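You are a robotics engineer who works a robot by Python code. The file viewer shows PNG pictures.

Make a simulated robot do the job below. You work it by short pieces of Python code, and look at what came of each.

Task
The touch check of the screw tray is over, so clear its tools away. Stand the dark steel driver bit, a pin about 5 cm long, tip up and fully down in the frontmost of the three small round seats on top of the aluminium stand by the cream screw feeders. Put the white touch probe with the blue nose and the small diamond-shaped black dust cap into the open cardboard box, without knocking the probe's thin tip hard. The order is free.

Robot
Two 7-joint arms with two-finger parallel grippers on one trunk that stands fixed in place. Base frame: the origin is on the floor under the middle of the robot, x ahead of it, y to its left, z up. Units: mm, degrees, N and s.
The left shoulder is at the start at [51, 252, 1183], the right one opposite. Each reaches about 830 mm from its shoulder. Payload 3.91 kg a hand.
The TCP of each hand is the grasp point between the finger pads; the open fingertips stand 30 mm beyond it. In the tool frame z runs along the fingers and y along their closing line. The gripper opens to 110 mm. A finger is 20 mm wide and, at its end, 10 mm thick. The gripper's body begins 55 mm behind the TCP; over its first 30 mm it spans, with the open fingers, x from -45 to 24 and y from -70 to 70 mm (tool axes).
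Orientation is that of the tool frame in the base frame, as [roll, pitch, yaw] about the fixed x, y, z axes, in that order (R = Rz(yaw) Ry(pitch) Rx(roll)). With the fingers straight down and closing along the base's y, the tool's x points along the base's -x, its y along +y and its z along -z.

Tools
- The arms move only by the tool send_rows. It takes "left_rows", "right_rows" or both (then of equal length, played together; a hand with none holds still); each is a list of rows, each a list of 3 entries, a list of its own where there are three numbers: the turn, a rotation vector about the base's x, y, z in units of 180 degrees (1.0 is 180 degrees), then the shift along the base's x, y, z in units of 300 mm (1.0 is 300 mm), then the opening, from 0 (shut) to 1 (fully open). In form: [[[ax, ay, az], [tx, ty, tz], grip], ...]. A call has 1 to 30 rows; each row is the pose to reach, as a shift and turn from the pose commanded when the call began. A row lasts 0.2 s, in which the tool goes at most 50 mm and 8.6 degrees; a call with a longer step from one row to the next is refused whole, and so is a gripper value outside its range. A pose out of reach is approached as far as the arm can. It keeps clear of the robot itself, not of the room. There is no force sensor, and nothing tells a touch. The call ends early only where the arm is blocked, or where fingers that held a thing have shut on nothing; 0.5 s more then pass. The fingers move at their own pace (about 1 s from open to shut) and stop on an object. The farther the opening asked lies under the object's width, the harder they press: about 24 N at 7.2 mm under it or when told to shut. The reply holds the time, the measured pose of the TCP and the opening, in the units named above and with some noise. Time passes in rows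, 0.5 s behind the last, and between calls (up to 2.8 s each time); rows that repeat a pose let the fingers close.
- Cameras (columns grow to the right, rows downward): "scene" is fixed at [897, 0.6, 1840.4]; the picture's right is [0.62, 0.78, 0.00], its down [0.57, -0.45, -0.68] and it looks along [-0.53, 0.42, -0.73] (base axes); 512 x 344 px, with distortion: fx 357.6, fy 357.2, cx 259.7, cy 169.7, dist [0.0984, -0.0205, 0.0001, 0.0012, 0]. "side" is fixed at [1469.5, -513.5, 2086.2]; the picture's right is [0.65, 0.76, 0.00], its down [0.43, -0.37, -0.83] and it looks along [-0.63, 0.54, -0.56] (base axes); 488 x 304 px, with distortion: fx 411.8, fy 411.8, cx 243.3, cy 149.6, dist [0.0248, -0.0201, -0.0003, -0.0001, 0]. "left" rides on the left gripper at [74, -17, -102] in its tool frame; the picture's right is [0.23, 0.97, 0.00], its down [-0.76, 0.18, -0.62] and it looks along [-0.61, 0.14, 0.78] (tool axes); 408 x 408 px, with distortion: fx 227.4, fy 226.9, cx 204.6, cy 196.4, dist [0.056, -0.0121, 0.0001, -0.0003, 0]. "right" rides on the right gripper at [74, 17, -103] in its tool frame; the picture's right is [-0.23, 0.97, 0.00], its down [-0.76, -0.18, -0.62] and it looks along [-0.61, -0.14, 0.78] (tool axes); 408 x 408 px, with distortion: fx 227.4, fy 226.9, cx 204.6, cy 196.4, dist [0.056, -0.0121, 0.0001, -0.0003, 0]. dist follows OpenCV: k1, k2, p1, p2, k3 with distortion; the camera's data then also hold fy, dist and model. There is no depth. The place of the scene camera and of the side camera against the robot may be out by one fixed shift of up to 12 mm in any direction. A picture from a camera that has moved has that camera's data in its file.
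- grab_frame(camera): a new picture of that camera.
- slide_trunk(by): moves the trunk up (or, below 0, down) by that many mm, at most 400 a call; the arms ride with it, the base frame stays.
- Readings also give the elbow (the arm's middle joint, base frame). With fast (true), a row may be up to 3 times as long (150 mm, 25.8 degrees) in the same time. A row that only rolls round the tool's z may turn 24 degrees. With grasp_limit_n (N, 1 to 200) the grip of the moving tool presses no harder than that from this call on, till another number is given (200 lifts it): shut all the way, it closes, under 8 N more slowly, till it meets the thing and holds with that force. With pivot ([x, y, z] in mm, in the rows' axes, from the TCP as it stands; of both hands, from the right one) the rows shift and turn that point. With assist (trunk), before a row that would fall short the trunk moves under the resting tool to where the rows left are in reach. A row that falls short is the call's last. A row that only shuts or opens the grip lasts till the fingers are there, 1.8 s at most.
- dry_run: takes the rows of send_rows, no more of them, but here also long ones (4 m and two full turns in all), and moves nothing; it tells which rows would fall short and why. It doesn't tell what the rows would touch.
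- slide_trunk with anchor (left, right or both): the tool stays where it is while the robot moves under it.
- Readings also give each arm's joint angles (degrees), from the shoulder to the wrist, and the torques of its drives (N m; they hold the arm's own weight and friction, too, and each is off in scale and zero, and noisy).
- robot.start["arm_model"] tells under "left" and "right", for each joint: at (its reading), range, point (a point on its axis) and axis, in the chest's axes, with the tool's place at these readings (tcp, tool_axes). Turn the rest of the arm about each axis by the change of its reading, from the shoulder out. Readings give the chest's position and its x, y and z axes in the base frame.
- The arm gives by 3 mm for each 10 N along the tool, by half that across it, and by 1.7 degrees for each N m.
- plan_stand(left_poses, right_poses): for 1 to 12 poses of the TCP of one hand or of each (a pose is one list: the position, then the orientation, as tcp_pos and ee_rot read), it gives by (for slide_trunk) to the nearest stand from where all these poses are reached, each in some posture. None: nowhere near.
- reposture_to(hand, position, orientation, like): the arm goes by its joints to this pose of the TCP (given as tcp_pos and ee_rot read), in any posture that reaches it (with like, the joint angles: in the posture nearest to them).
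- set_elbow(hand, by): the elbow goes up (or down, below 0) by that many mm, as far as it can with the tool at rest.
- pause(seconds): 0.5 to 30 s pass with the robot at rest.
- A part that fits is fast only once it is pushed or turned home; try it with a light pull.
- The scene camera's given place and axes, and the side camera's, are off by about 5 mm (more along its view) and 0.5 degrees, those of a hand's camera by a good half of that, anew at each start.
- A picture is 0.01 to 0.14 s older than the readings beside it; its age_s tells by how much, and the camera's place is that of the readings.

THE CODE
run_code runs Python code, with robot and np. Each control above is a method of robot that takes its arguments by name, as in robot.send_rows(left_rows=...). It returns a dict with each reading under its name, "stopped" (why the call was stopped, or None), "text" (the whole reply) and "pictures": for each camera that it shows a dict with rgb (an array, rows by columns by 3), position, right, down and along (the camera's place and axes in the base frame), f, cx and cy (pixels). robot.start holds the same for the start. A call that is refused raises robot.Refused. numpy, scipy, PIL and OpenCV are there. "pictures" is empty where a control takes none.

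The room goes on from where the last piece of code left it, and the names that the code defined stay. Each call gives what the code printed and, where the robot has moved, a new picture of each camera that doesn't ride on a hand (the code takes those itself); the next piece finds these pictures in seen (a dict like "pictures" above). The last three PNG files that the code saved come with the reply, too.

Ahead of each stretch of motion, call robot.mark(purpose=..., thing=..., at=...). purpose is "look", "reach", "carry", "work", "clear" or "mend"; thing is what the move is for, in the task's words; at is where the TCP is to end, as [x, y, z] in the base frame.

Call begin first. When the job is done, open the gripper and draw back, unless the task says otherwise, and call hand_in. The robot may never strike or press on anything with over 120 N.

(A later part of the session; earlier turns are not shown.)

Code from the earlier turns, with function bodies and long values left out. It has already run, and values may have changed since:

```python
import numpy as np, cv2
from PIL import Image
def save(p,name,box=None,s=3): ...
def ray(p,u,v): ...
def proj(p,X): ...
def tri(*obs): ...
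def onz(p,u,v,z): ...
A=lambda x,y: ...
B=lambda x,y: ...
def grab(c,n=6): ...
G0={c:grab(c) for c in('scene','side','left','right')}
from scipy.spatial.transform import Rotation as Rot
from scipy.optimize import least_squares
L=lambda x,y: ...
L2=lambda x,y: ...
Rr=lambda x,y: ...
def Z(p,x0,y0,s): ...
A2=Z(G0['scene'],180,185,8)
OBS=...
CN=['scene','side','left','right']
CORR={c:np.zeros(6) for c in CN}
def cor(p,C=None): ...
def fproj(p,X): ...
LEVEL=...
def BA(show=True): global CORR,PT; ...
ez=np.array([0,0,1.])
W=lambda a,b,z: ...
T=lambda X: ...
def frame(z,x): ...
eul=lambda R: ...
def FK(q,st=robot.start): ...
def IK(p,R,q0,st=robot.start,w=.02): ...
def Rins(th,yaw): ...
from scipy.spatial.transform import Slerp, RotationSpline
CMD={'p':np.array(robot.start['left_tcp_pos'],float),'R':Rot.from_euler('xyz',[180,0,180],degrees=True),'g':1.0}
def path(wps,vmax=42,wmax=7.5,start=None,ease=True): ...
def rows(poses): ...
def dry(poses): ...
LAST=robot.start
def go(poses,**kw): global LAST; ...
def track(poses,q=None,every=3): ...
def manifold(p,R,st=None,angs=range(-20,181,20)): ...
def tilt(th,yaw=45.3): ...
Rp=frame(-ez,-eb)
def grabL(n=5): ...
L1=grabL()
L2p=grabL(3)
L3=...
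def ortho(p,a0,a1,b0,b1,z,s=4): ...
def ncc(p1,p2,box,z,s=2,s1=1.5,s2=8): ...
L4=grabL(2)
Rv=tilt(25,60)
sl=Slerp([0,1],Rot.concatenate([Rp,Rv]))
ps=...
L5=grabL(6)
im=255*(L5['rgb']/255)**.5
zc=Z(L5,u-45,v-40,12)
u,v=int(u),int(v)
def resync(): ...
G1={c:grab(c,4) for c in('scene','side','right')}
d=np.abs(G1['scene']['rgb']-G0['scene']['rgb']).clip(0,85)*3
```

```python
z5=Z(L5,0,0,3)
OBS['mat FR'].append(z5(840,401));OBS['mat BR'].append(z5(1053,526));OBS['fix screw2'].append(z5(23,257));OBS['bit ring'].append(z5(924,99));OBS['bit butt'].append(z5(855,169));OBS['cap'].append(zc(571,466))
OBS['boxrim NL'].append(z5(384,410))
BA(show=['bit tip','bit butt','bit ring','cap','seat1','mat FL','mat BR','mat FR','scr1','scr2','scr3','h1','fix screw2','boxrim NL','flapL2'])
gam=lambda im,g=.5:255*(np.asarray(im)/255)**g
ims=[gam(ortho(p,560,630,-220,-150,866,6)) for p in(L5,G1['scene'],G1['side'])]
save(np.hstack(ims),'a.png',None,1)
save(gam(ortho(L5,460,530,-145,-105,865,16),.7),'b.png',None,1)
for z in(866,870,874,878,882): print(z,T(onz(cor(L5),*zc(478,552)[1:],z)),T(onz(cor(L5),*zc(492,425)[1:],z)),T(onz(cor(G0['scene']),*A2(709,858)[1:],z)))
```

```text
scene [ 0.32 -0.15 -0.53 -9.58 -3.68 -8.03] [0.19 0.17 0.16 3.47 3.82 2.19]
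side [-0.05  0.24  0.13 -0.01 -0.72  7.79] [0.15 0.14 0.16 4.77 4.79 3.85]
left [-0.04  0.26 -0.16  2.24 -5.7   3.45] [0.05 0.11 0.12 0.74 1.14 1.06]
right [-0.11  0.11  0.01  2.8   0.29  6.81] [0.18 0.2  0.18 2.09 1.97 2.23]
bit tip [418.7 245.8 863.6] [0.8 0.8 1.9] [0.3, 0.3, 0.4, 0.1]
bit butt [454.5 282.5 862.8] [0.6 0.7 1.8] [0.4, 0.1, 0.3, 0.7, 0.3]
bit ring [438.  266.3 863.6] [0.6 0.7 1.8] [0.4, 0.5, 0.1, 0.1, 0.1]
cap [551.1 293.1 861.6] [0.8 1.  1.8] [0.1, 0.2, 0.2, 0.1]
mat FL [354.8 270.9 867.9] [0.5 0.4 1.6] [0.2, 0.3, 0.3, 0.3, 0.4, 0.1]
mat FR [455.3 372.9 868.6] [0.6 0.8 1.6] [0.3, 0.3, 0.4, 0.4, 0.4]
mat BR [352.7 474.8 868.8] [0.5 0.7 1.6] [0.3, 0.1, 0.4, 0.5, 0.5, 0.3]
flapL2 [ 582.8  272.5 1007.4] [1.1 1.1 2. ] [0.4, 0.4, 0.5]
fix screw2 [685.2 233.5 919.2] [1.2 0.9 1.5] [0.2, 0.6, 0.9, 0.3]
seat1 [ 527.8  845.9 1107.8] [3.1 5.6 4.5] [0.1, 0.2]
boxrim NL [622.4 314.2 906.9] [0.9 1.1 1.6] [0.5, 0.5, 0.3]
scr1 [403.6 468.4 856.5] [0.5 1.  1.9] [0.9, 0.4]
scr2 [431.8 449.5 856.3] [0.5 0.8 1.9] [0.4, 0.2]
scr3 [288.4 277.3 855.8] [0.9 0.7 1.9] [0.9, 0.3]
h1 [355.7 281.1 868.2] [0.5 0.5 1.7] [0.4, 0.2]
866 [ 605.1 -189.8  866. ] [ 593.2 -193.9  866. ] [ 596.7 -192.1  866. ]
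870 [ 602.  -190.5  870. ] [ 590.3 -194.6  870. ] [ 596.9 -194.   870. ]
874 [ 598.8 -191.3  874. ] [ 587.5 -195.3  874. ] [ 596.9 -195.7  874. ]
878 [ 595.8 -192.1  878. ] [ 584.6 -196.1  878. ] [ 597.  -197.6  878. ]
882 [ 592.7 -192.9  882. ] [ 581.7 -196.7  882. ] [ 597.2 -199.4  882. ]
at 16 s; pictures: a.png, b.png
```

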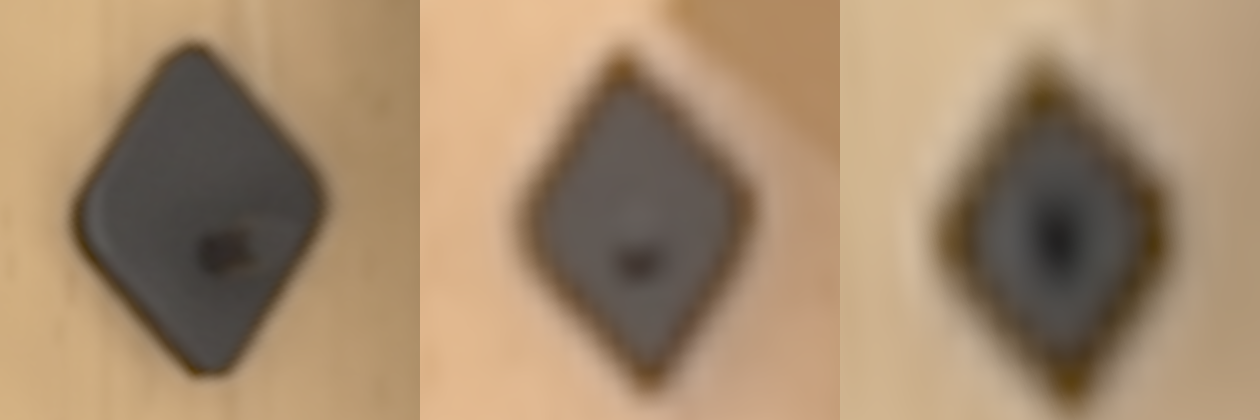

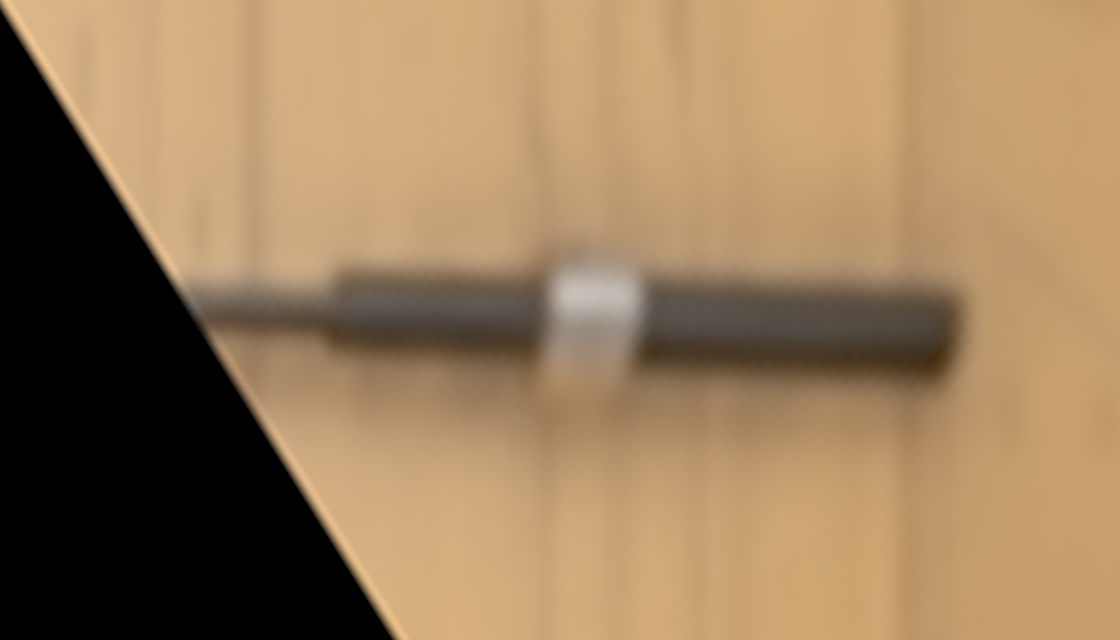

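```python
FP=[(G0['left'],110.),(L1,62.3),(L4,49.4),(L3,25.3)]
G0['left']['tcp']=np.array(robot.start['left_tcp_pos']);G0['left']['R']=Rot.from_euler('xyz',robot.start['left_ee_rot'],degrees=True)
for p in (G0['left'],L1,L2p,L3,L4,L5): print(p['R'].inv().apply(p['position']-p['tcp']).round(2),p['R'].inv().apply(p['along']).round(4),p['R'].inv().apply(p['right']).round(4))
org={}
for sy,name in((-1,'a.png'),(1,'b.png')):
    tiles=[]
    for i,(p,w) in enumerate(FP):
        u,v=fproj(cor(p),p['tcp']+p['R'].apply([0,sy*(w/2+3),30]));u,v=int(u)-22,int(v)-24;org[sy,i]=(u,v)
        t=gam(p['rgb'][v:v+50,u:u+50],.7).astype(np.uint8);t=np.array(Image.fromarray(t).resize((600,600),Image.LANCZOS))
        for sx in(10,-10):
            q=(fproj(cor(p),p['tcp']+p['R'].apply([sx,sy*w/2,30]))-[u,v]+.5)*12;cv2.circle(t,(int(q[0]),int(q[1])),4,(255,0,0),-1)
        tiles.append(t)
    save(np.vstack([np.hstack(tiles[:2]),np.hstack(tiles[2:])]),name,None,1)
print(org)
```

```text
[  74.18  -16.7  -103.07] [-0.6094  0.1413  0.7802] [0.2284 0.9736 0.0021]
[  74.64  -16.67 -103.24] [-0.6056  0.1416  0.783 ] [0.2278 0.9738 0.    ]
[  72.99  -17.01 -103.06] [-0.6064  0.1424  0.7823] [ 0.228   0.9737 -0.0004]
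[  74.23  -17.22 -101.13] [-0.6079  0.142   0.7813] [0.2285 0.9736 0.0009]
[  75.47  -18.2  -102.66] [-0.6055  0.1421  0.783 ] [0.2297 0.9733 0.001 ]
[  72.97  -17.45 -102.71] [-0.6057  0.1418  0.783 ] [0.228  0.9737 0.    ]
{(-1, 0): (84, 124), (-1, 1): (123, 134), (-1, 2): (136, 138), (-1, 3): (153, 141), (1, 0): (260, 161), (1, 1): (226, 155), (1, 2): (219, 155), (1, 3): (201, 151)}
at 16 s; pictures: a.png, b.png
```

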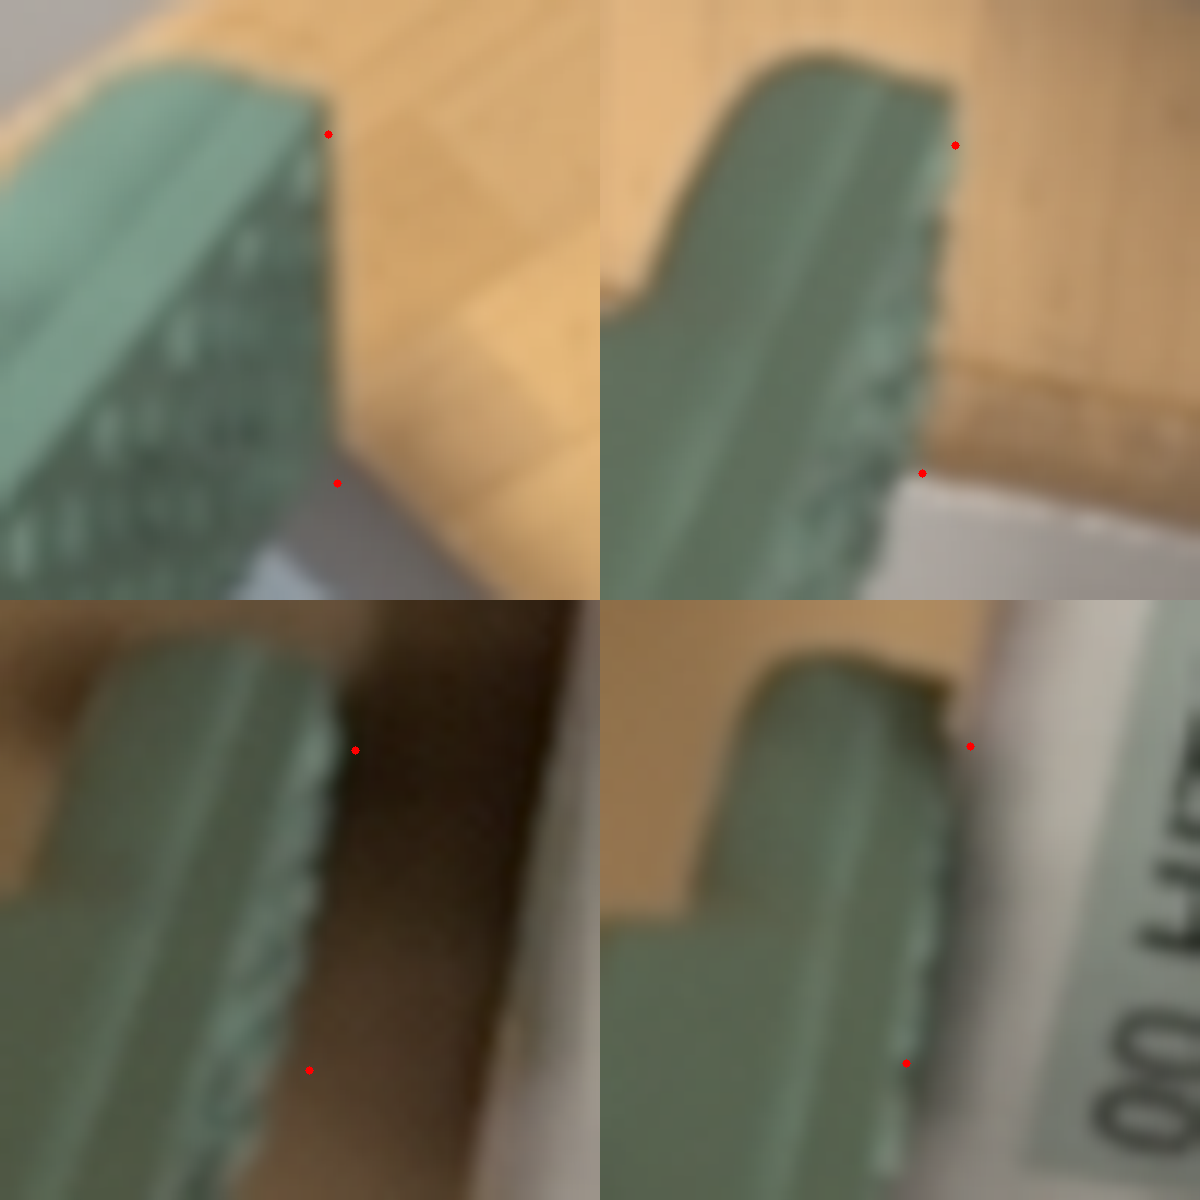

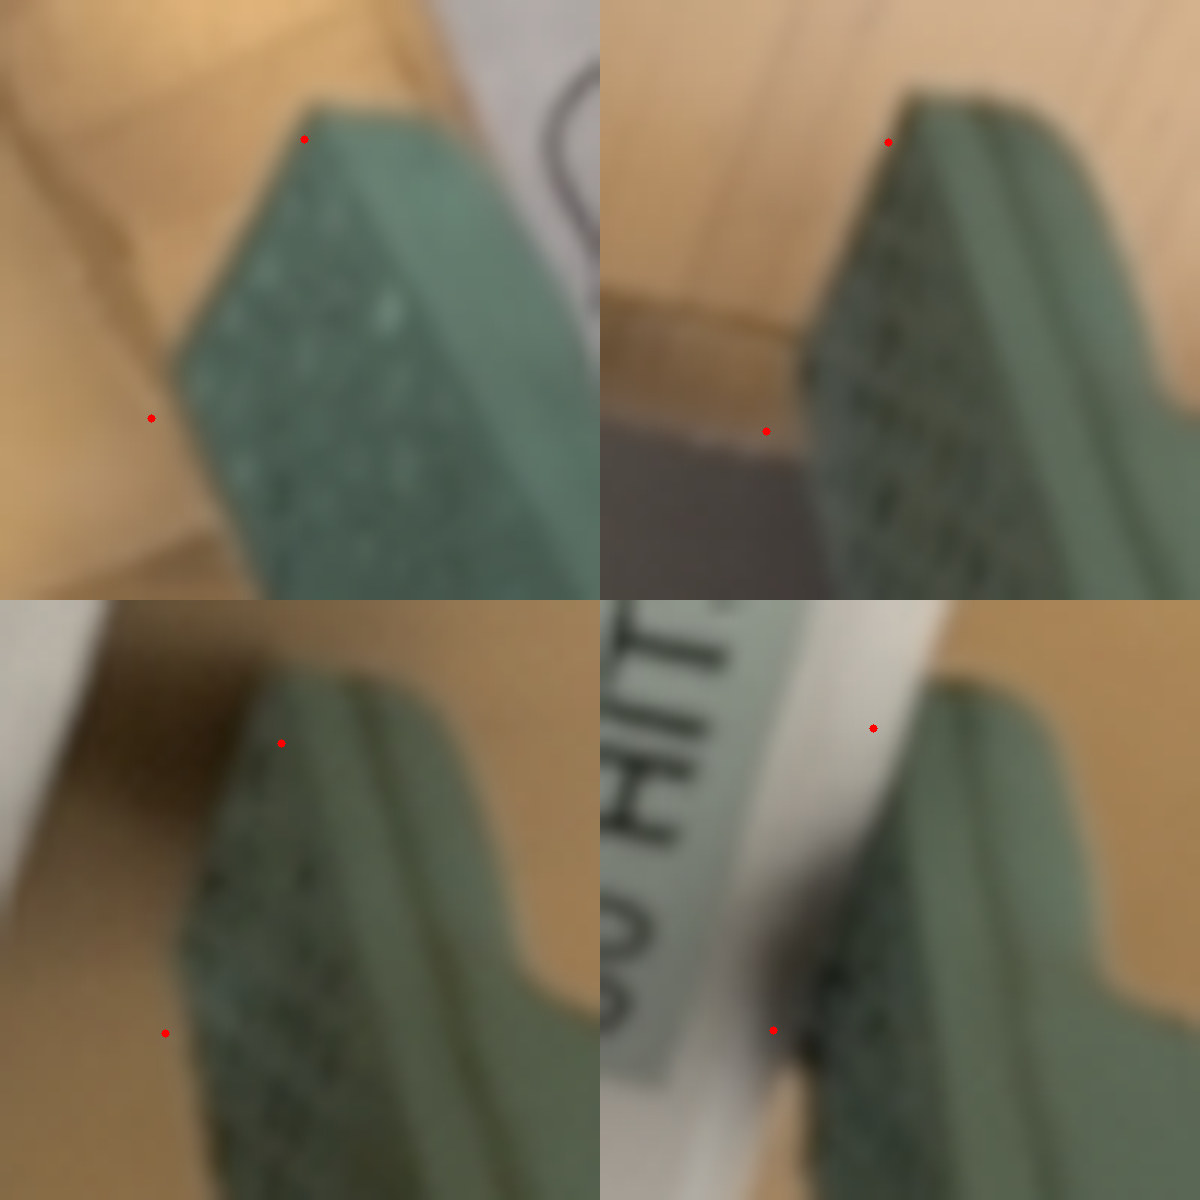

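```python
LP=[G0['left'],L1,L2p,L3,L4,L5]
Mt=np.mean([np.stack([p['R'].inv().apply(p[k]) for k in('right','down','along')],1) for p in LP],0);U,_,Vt=np.linalg.svd(Mt);Mt=U@Vt
TC=dict(L5);TC['position']=np.array([74.1,-17.2,-102.4]);TC['right'],TC['down'],TC['along']=Mt.T
def toolpose(p):
    M=np.stack([p['right'],p['down'],p['along']],1);R=Rot.from_matrix(M@Mt.T);return p['position']-R.apply(TC['position']),R
def fo(sy,i,sx,x,y): return (np.array([sx,sy*FP[i][1]/2,30.]),np.array(org[sy,i])+(np.array([x,y])+.5)/12-.5)
FOBS=[fo(-1,0,10,329,96),fo(-1,0,-10,340,445),fo(-1,1,10,355,88),fo(1,0,10,313,99),fo(1,0,-10,168,372),fo(1,1,10,306,90),fo(1,1,-10,195,365),fo(1,2,-10,175,345)]
s=least_squares(lambda c:np.r_[np.concatenate([(fproj(cor(TC,{'left':c}),X)-uv)/.4 for X,uv in FOBS]),c/[.3,.3,.3,2.5,2.5,3]],np.zeros(6))
print('fingers only',s.x.round(2),np.sqrt(np.diag(np.linalg.inv(s.jac.T@s.jac))).round(2),(s.fun*.4).round(1))
PE={}
def cor2(p,C=None,E=None):
    q=cor(p,C);e=(PE if E is None else E).get(id(p))
    if e is not None:
        R=Rot.from_rotvec(np.radians(e[:3]));q['position']=q['position']+e[3:]
        for k in('right','down','along'):q[k]=R.apply(q[k])
    return q
def BA(show=(),sp=.5,sr=.12):
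    global CORR,PT,PE
    names=list(OBS)
    X0=np.array([tri(*[(cor(p),u,v) for p,u,v in OBS[k]])[0] for k in names])
    pics={id(o[0]):o[0] for k in names for o in OBS[k]};hp=[i for i,p in pics.items() if p['name']=='left'];n0=24+6*len(hp)
    def res(x):
        C={c:x[6*i:6*i+6] for i,c in enumerate(CN)};E=dict(zip(hp,x[24:n0].reshape(-1,6)));X=dict(zip(names,x[n0:].reshape(-1,3)))
        Q={i:cor2(p,C,E) for i,p in pics.items()}
        r=[]
        for k in names:
            for p,u,v in OBS[k]: r+=list((fproj(Q[id(p)],X[k])-[u,v])/0.4)
        tc=cor(TC,C)
        for Xf,uv in FOBS: r+=list((fproj(tc,Xf)-uv)/.5)
        for c in CN: r+=list(C[c]/(np.array([.5,.5,.5,7,7,9]) if c in('scene','side') else np.array([.3,.3,.3,2.5,2.5,3])))
        for e in E.values(): r+=list(e/np.array([sr]*3+[sp]*3))
        for g in LEVEL:
            z=np.array([X[k][2] for k in g]);r+=list((z-z.mean())/.7)
        return np.array(r)
    s=least_squares(res,np.r_[np.concatenate([CORR[c] for c in CN]),np.zeros(n0-24),X0.ravel()],loss='soft_l1',f_scale=2)
    CORR={c:s.x[6*i:6*i+6] for i,c in enumerate(CN)};PT=dict(zip(names,s.x[n0:].reshape(-1,3)));PE=dict(zip(hp,s.x[24:n0].reshape(-1,6)))
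    sd=np.sqrt(np.diag(np.linalg.inv(s.jac.T@s.jac)))
    for i,c in enumerate(CN): print(c,CORR[c].round(2),sd[6*i:6*i+6].round(2))
    for i in hp: print(' pose',pics[i]['tcp'],PE[i].round(2))
    for i,k in enumerate(names):
        if k in show: print(k,PT[k].round(1),T(PT[k]),sd[n0+3*i:n0+3+3*i].round(1),[round(float(np.linalg.norm(fproj(cor2(p),PT[k])-[u,v])),1) for p,u,v in OBS[k]])
BA(show=['bit tip','bit butt','bit ring','cap','seat1','mat FL','mat BR','mat FR','scr1','scr2','scr3','h1','fix screw2','boxrim NL','flapL2'])
print(toolpose(L5)[0],L5['tcp'])
```

```text
fingers only [-0.22 -0.01  0.2   2.67 -3.11  3.65] [0.27 0.25 0.12 0.73 0.71 0.3 ] [ 0.1 -0.1  0.1  0.4  0.7 -0.4  0.5 -0.6 -0.2  0.3  0.3 -1.  -0.7  0.8
 -1.   0.8 -0.3 -0.   0.3  0.4 -0.5  0.5]
scene [ 0.43 -0.15 -0.4  -8.78 -4.04 -9.49] [0.19 0.16 0.15 3.43 3.84 2.23]
side [ 0.05  0.26  0.25 -0.11 -0.01  6.36] [0.15 0.14 0.16 4.68 4.84 4.11]
left [ 0.21  0.26  0.11  1.99 -2.    3.4 ] [0.14 0.13 0.11 0.41 0.39 0.4 ]
right [-0.07  0.11  0.1   2.76  0.29  3.72] [0.18 0.2  0.17 2.09 1.95 1.88]
 pose [ 209.8  299.1 1379.6] [ 0.    0.09  0.19 -0.16  0.17 -0.09]
 pose [ 507.7  253.1 1022.4] [-0.06  0.08 -0.01 -0.3  -0.3  -0.04]
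 pose [ 334.8  386.1 1059.1] [0.1  0.01 0.02 0.04 0.25 0.33]
 pose [338.7 386.8 907. ] [-0.02 -0.04 -0.01  0.37 -0.18 -0.14]
bit tip [417.2 247.1 864.7] [ 469.1 -122.7  864.7] [0.8 0.8 1.3] [0.3, 0.3, 0.3, 0.1]
bit butt [453.3 284.  863.9] [ 520.7 -122.4  863.9] [0.6 0.8 1.2] [0.3, 0.0, 0.3, 0.7, 0.3]
bit ring [436.6 267.8 864.7] [ 497.5 -122.   864.7] [0.6 0.7 1.2] [0.6, 0.6, 0.2, 0.2, 0.2]
cap [550.3 294.  862.6] [ 596.1 -184.4  862.6] [0.8 1.  1.5] [0.2, 0.3, 0.5, 0.3]
mat FL [352.9 271.8 870.1] [441.4 -59.6 870.1] [0.5 0.6 0.9] [0.3, 0.5, 0.2, 0.3, 0.6, 0.2]
mat FR [454.3 374.3 870.3] [585.6 -59.6 870.3] [0.6 0.8 1. ] [0.3, 0.3, 0.1, 0.2, 0.2]
mat BR [351.6 476.  870.4] [585.7  84.9 870.4] [0.6 0.8 1. ] [0.3, 0.1, 0.2, 0.6, 0.3, 0.2]
flapL2 [ 581.5  273.7 1007.7] [ 603.6 -220.8 1007.7] [1.1 1.1 1.5] [0.4, 0.3, 0.5]
fix screw2 [684.4 233.7 920.6] [ 647.5 -322.1  920.6] [1.2 0.9 1.1] [0.1, 0.3, 0.3, 0.1]
seat1 [ 528.3  846.9 1109.6] [ 973.6  220.2 1109.6] [3.1 5.6 4.4] [0.1, 0.2]
boxrim NL [621.9 314.6 908.5] [ 661.  -220.8  908.5] [1.  1.  1.2] [0.4, 0.5, 0.2]
scr1 [402.6 469.8 857.4] [617.1  44.3 857.4] [0.6 1.1 1.4] [0.6, 0.3]
scr2 [430.9 450.8 857.2] [623.5  10.8 857.2] [0.6 1.  1.4] [0.2, 0.1]
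scr3 [285.8 278.  856.9] [398.6  -7.6 856.9] [1.  0.8 1.4] [0.5, 0.3]
h1 [353.8 281.9 870.2] [449.2 -53.1 870.2] [0.6 0.6 1.1] [0.1, 0.1]
[ 508.28950858  253.72995471 1022.99219649] [ 507.7  253.1 1022.4]
at 16 s; pictures: none, as the robot has not moved
```

```python
for z in(862,866,870,874,878): print(z,T(onz(cor2(L5),*zc(478,552)[1:],z)),T(onz(cor2(L5),*zc(492,425)[1:],z)),T(onz(cor(G0['scene']),*A2(709,858)[1:],z)))
Rc=tilt(27)
corner=W(594,-189,866);pc=corner-Rc.apply([10,0,30]);print(T(pc))
pre=pc-Rc.apply([0,0,35])
ps=path([(pc-Rc.apply([0,0,85])+ez*8,Slerp([0,1],Rot.concatenate([CMD['R'],Rc]))(.7),.35),(pre,Rc,.3)],vmax=30,wmax=6)
track(ps+[(pc,Rc,.3)],every=1);d=dry(ps+[(pc,Rc,.3)])
if 'every row' in d['text']:
    robot.mark(purpose="reach",thing="black dust cap",at=[float(v) for v in pc])
    r=go(ps)
    if r['stopped']:resync()
    L6=grabL(6);save(L6,'l.png',(0,0,408,270),3)
    u,v=fproj(cor(L6),PT['cap']);u,v=int(u),int(v);print(u,v)
    save(gam(L6['rgb']),'l2.png',(u-50,v-40,u+50,v+40),12);zc6=Z(L6,u-50,v-40,12)
```

```text
862 [ 609.3 -187.7  862. ] [ 597.1 -192.   862. ] [ 596.4 -188.2  862. ]
866 [ 606.1 -188.6  866. ] [ 594.2 -192.8  866. ] [ 596.5 -190.1  866. ]
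870 [ 603.1 -189.3  870. ] [ 591.4 -193.5  870. ] [ 596.6 -191.9  870. ]
874 [ 600.1 -190.1  874. ] [ 588.6 -194.1  874. ] [ 596.7 -193.8  874. ]
878 [ 597.  -190.9  878. ] [ 585.7 -194.8  878. ] [ 596.8 -195.7  878. ]
[ 589.3 -189.   897.3]
0 [ 539.2 -184.6 1014.7] [-42. 144.  57. 108. -95.  83. -51.] 0.0 elbow [ 523.8   79.8 1292.7]
1 [ 544.2 -186.9  999.7] [-43. 144.  56. 108. -98.  80. -54.] 0.0 elbow [ 526.1   79.4 1285.8]
2 [ 550.3 -188.9  982.2] [ -45.  143.   54.  108. -102.   77.  -58.] 0.0 elbow [ 528.6   79.  1277.7]
3 [ 559.2 -189.9  959.7] [ -47.  143.   53.  107. -105.   74.  -59.] 0.0 elbow [ 531.5   77.  1266.1]
4 [ 569.3 -189.4  937.4] [ -49.  143.   51.  106. -109.   71.  -61.] 0.0 elbow [ 534.2   75.9 1254.2]
5 [ 573.4 -189.   928.5] [ -50.  143.   51.  105. -110.   70.  -61.] 0.0 elbow [ 535.2   75.5 1249.4]
6 [ 589.3 -189.   897.3] [ -54.  144.   50.  101. -112.   67.  -62.] 0.0 elbow [ 537.3   69.9 1231.1]
every row is in reach
n 6 stopped stopped in row 3 (right hand): the arm was blocked (arm near the robot's body); the commanded pose is now the measured one t 16.5 pos [512.1, 253.6, 1009.4] T [ 540.5 -185.6 1009.4] err [-25.6 -21.   80.9] rerr [-2.11  0.71 13.95] w 38.6
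 q [-41.7, 143.9, 55.9, 108.2, -95.6, 81.3, -52.1] tq [17.6, 1.1, 6.74, -1.89, -0.34, 0.2, 0.05] elbow [313.0, 427.1, 1293.1] chest [31.6, -0.2, 1189.5]
time: 16.5
left_tcp_pos: [512.1, 253.6, 1009.4]
left_ee_rot: [-179.2, 24.9, -120.4]
left_width: 38.6
left_joint angles: [-41.7, 143.9, 55.9, 108.2, -95.6, 81.3, -52.1]
left_joint torques: [17.6, 1.1, 6.74, -1.89, -0.34, 0.2, 0.05]
left_elbow: [313.0, 427.1, 1293.1]
right_tcp_pos: [297.7, 23.0, 1329.3]
right_ee_rot: [-179.8, 0.1, -179.8]
right_width: 109.9
right_joint angles: [144.7, 3.7, -63.3, 88.4, -54.4, 115.3, -79.4]
right_joint torques: [15.89, 3.36, 4.85, -4.4, -0.01, -0.09, 0.07]
right_elbow: [324.1, -244.6, 1373.6]
left joints allow a turn about the tool's z of: [120.0, -220.0]
trunk travel left (down, up): [-441.0, 74.0]
chest position: [31.6, -0.2, 1189.5]
chest axes: [[0.9274, 0.0, -0.3741], [0.0, 1.0, 0.0001], [0.3741, -0.0001, 0.9274]]
stopped in row 3 (right hand): the arm was blocked (arm near the robot's body); the commanded pose is now the measured one
195 89
at 16 s; pictures: scene, side, l.png, l2.png
```

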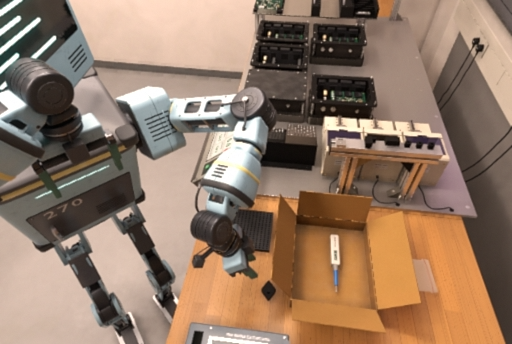

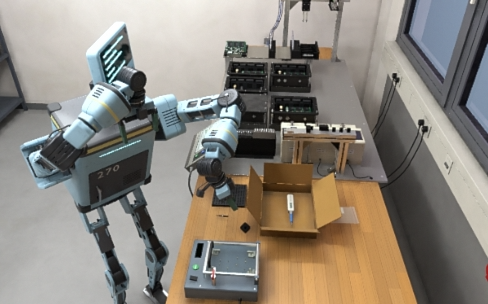

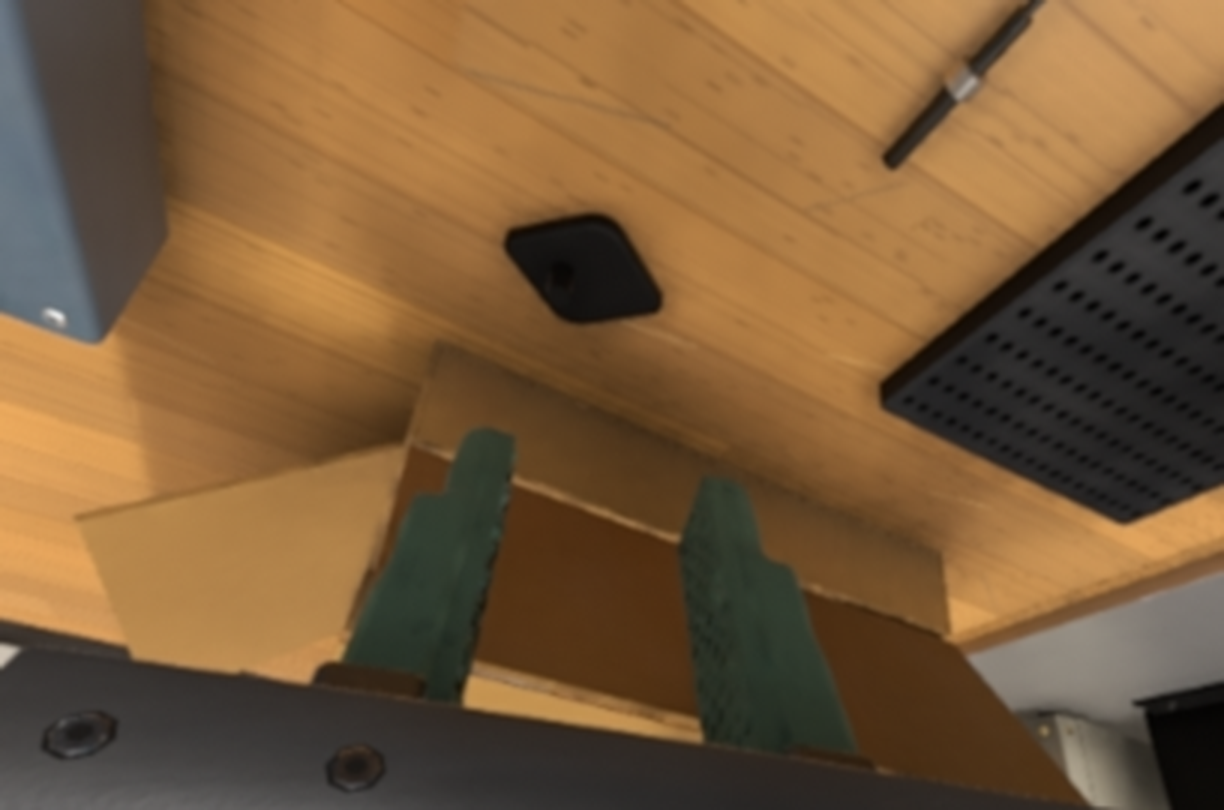

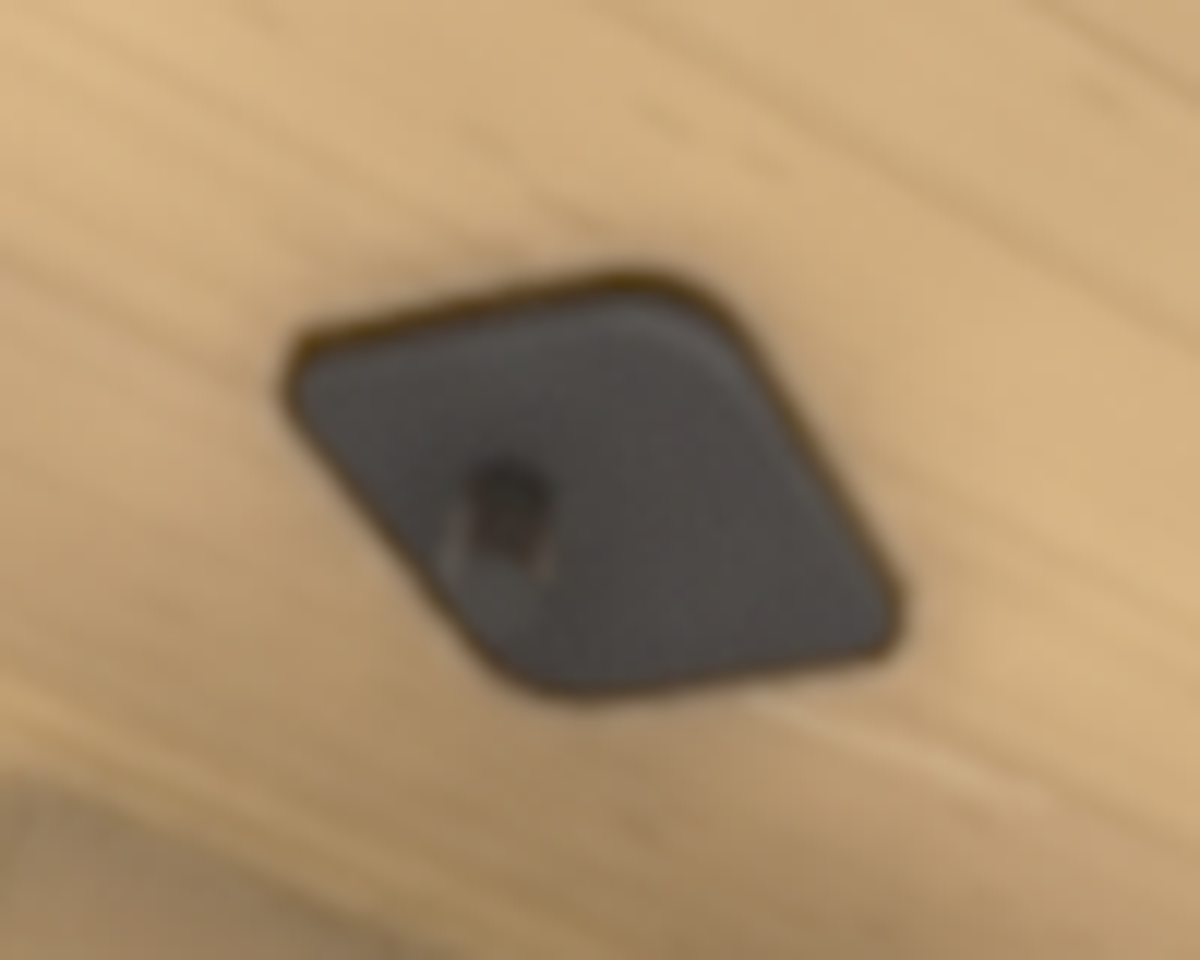

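```python
AML=robot.start['arm_model']['left'];AMR=robot.start['arm_model']['right']
AM=AMR
pr=np.array(LAST['right_tcp_pos']);Rr_=Rot.from_euler('xyz',LAST['right_ee_rot'],degrees=True)
for dv in[(50,-60,-60),(40,-90,-90),(30,-100,-120)]:
    q,e=IK(pr+dv,Rr_,np.array(LAST['right_joint angles']),LAST);print(dv,q.round(),round(e,1),FK(q,LAST)[2][3].round())
    print(robot.dry_run(right_rows=[[[0,0,0],[float(x)/300*f for x in dv],1.0] for f in(.15,.45,.75,.93,1)])['text'])
AM=AML
```

```text
(50, -60, -60) [135.  15. -66.  99. -61. 114. -85.] 0.0 [ 347. -313. 1323.]
every row is in reach
(40, -90, -90) [132.  21. -66. 109. -60. 112. -83.] 0.0 [ 347. -348. 1302.]
right hand would fall short: row 3, 4, 5 (row 3: the arm would meet the robot's body; short by 43.0 mm and 0.0 degrees; another posture of the arm reaches the last pose; with assist the robot looks for a place from which the rows are in reach)
(30, -100, -120) [129.  24. -67. 115. -62. 109. -81.] 0.0 [ 348. -363. 1286.]
right hand would fall short: row 2, 3, 4, 5 (row 2: the arm would meet the robot's body; short by 22.0 mm and 0.0 degrees; another posture of the arm reaches the last pose; with assist the robot looks for a place from which the rows are in reach)
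at 16 s; pictures: scene, side
```

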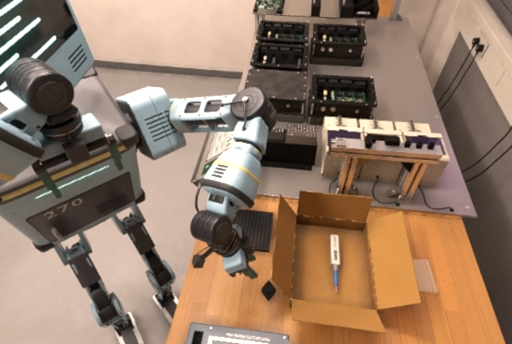

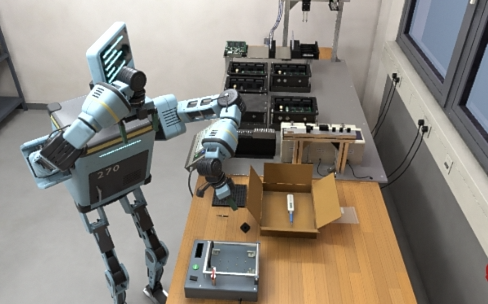

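```python
AM=AMR
fs=(.15,.45,.75,.93,1)
for dv,rv in[((80,-30,-20),(15,0,0)),((90,-50,-30),(15,-5,0)),((70,0,0),(0,0,0)),((-10,0,0),(0,0,0)),((-30,0,0),(0,0,0)),((0,50,6),(15,0,0))]:
    q,e=IK(pr+dv,Rot.from_rotvec(np.radians(rv))*Rr_,np.array(LAST['right_joint angles']),LAST);print(dv,rv,q.round(),round(e,1),FK(q,LAST)[2][3].round())
    print(robot.dry_run(right_rows=[[[float(x)/180*f for x in rv],[float(x)/300*f for x in dv],1.0] for f in fs])['text'])
AM=AML
```

```text
(80, -30, -20) (15, 0, 0) [135.  15. -61.  91. -64. 107. -91.] 0.0 [ 348. -311. 1322.]
every row is in reach
(90, -50, -30) (15, -5, 0) [134.  19. -62.  96. -67. 105. -92.] 0.0 [ 346. -334. 1315.]
every row is in reach
(70, 0, 0) (0, 0, 0) [146.   4. -71.  77. -59. 115. -94.] 0.0 [ 322. -246. 1376.]
every row is in reach
(-10, 0, 0) (0, 0, 0) [145.   4. -63.  90. -53. 115. -78.] 0.0 [ 322. -247. 1376.]
right hand would fall short: row 2, 3, 4, 5 (row 2: the arm would meet the robot's body; short by 4.0 mm and 0.0 degrees; the last pose is in reach with the trunk moved by 50.0 mm; with assist the robot looks for a place from which the rows are in reach)
(-30, 0, 0) (0, 0, 0) [146.   4. -62.  92. -51. 114. -75.] 0.0 [ 319. -247. 1381.]
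right hand would fall short: row 1, 2, 3, 4, 5 (row 1: the arm would meet the robot's body; short by 4.0 mm and 0.0 degrees; the last pose is in reach with the trunk moved by 50.0 mm; with assist the robot looks for a place from which the rows are in reach)
(0, 50, 6) (15, 0, 0) [142.   2. -60.  88. -60. 103. -79.] 0.0 [ 331. -240. 1363.]
every row is in reach
at 16 s; pictures: scene, side
```

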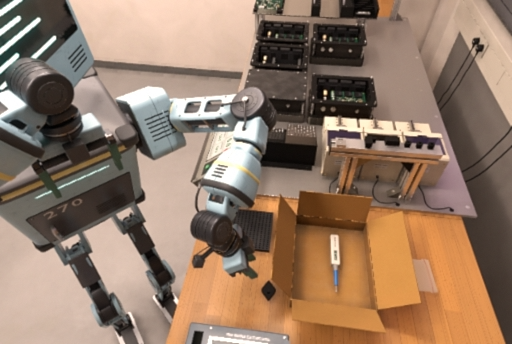

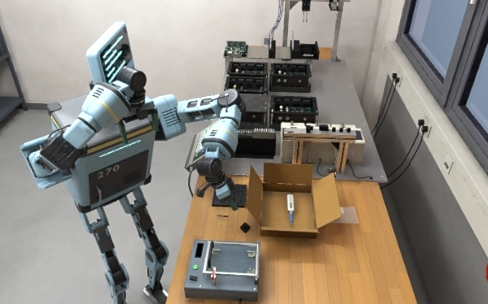

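```python
dv,rv=(75,-35,-20),(15,0,0)
robot.mark(purpose="mend",thing="idle right hand, too near the robot's head",at=[float(v) for v in pr+dv])
r=robot.send_rows(right_rows=[[[float(x)/180*f for x in rv],[float(x)/300*f for x in dv],1.0] for f in(.2,.55,.87,1)]);LAST=r
print(r['stopped'],r['right_tcp_pos'],r['right_joint angles'],r['left_tcp_pos'])
if not r['stopped']:
    CMD['p'],CMD['R']=toolpose(L6)
    ps=path([(pc-Rc.apply([0,0,85])+ez*4,Slerp([0,1],Rot.concatenate([CMD['R'],Rc]))(.6),.32),(pre,Rc,.3)],vmax=30,wmax=6)
    robot.mark(purpose="reach",thing="black dust cap",at=[float(v) for v in pc])
    r=go(ps)
    if r['stopped']:resync()
    L7=grabL(6);save(L7,'l.png',(0,0,408,270),3);print(toolpose(L7)[0]-CMD['p'],np.degrees((toolpose(L7)[1]*CMD['R'].inv()).as_rotvec()))
    u,v=fproj(cor(L7),PT['cap']);u,v=int(u),int(v);print(u,v)
    save(gam(L7['rgb']),'l2.png',(u-50,v-40,u+50,v+40),12);zc7=Z(L7,u-50,v-40,12)
```

```text
None [373.3, -11.9, 1310.7] [142.4, 18.7, -71.8, 92.3, -56.2, 99.2, -94.5] [512.3, 253.8, 1009.4]
n 5 stopped None t 19.3 pos [536.3, 274.5, 927.8] T [ 572.3 -188.1  927.8] err [-1.4 -0.1 -0.7] rerr [ 0.12  0.26 -0.16] w 33.4
 q [-49.3, 143.2, 50.3, 105.6, -109.3, 69.9, -61.5] tq [18.44, 0.77, 6.48, -0.87, -0.46, 0.11, 0.04] elbow [324.0, 433.5, 1246.3] chest [32.5, -0.6, 1189.1]
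[ 0.48298242 -0.05418366 -0.12548798] [ 0.04465083  0.20827874 -0.2051805 ]
209 129
at 19 s; pictures: scene, side, l.png, l2.png
```

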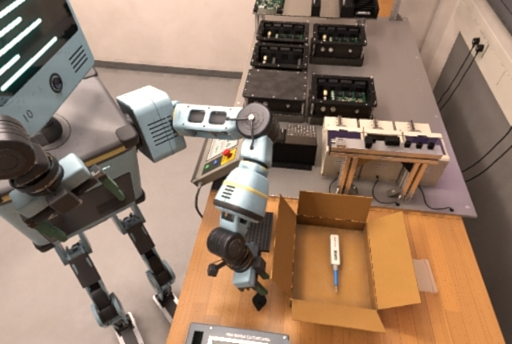

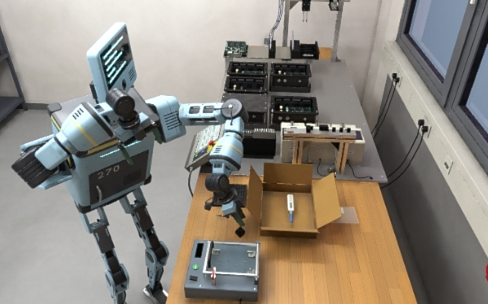

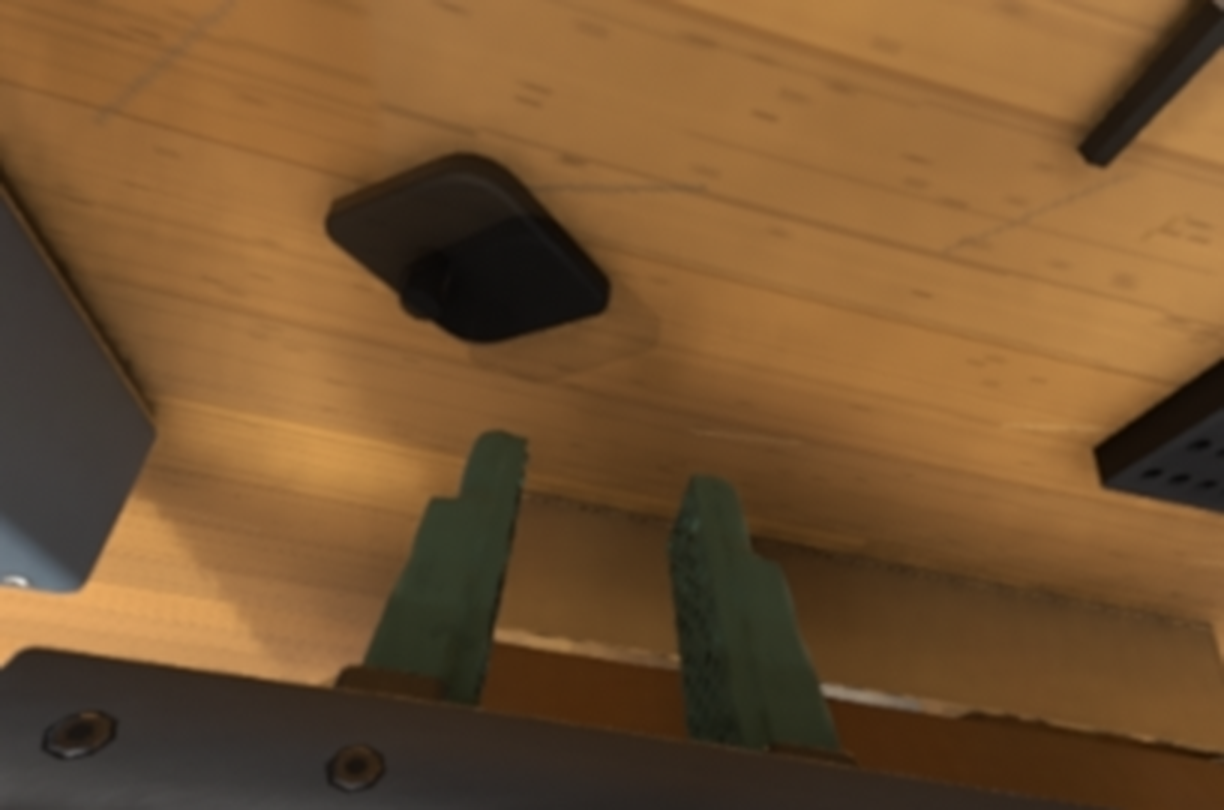

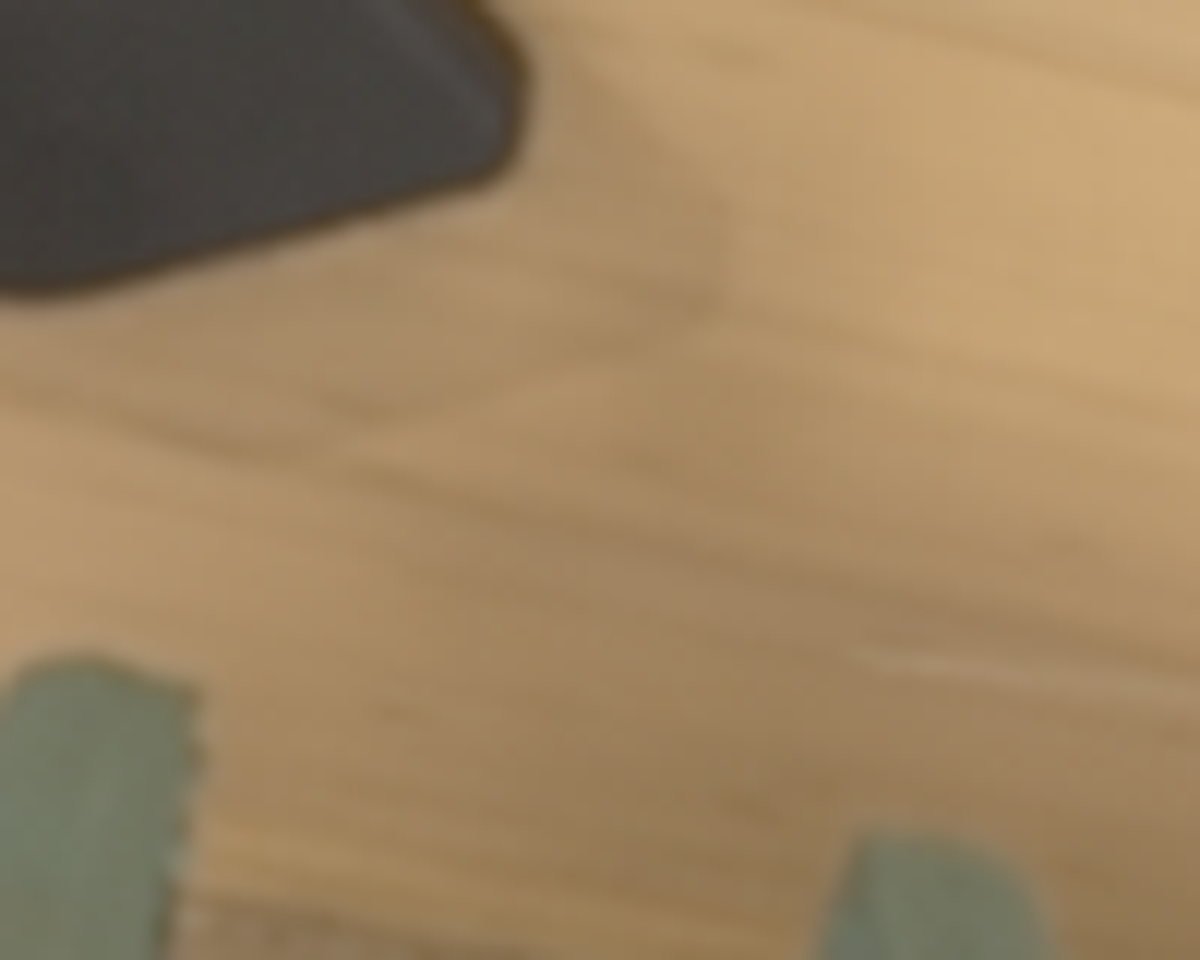

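```python
fr=[]
for i in range(4):
    g=robot.grab_frame(camera='left');p=g['pictures']['left'];m=(p['rgb'][30:130,80:230].astype(float).mean(2)<45)
    ys,xs=np.nonzero(m);print(g.get('time'),p['age_s'],xs.mean().round(2)+80,ys.mean().round(2)+30,m.sum(),p['position'])
L7=grabL(6);save(L7,'l.png',(0,0,408,270),3)
u,v=int(xs.mean()+80),int(ys.mean()+30)
save(gam(L7['rgb']),'l2.png',(u-55,v-42,u+55,v+42),12);zc7=Z(L7,u-55,v-42,12)
G2={c:grab(c,4) for c in('scene','side','right')}
for c in G2:G2[c]['name']=c
ims=[gam(ortho(p,540,620,-245,-165,864,5)) for p in(L7,G2['scene'],G2['side'],G2['right'])]
save(np.hstack(ims),'a.png',None,1)
```

```text
None 0.047 156.16 82.8 3807 [471.1 182.7 986.1]
None 0.047 156.17000000000002 82.81 3808 [471.1 182.7 986.1]
None 0.047 156.18 82.78999999999999 3831 [471.1 182.7 986.1]
None 0.047 156.16 82.8 3829 [471.1 182.7 986.1]
at 19 s; pictures: l.png, l2.png, a.png
```

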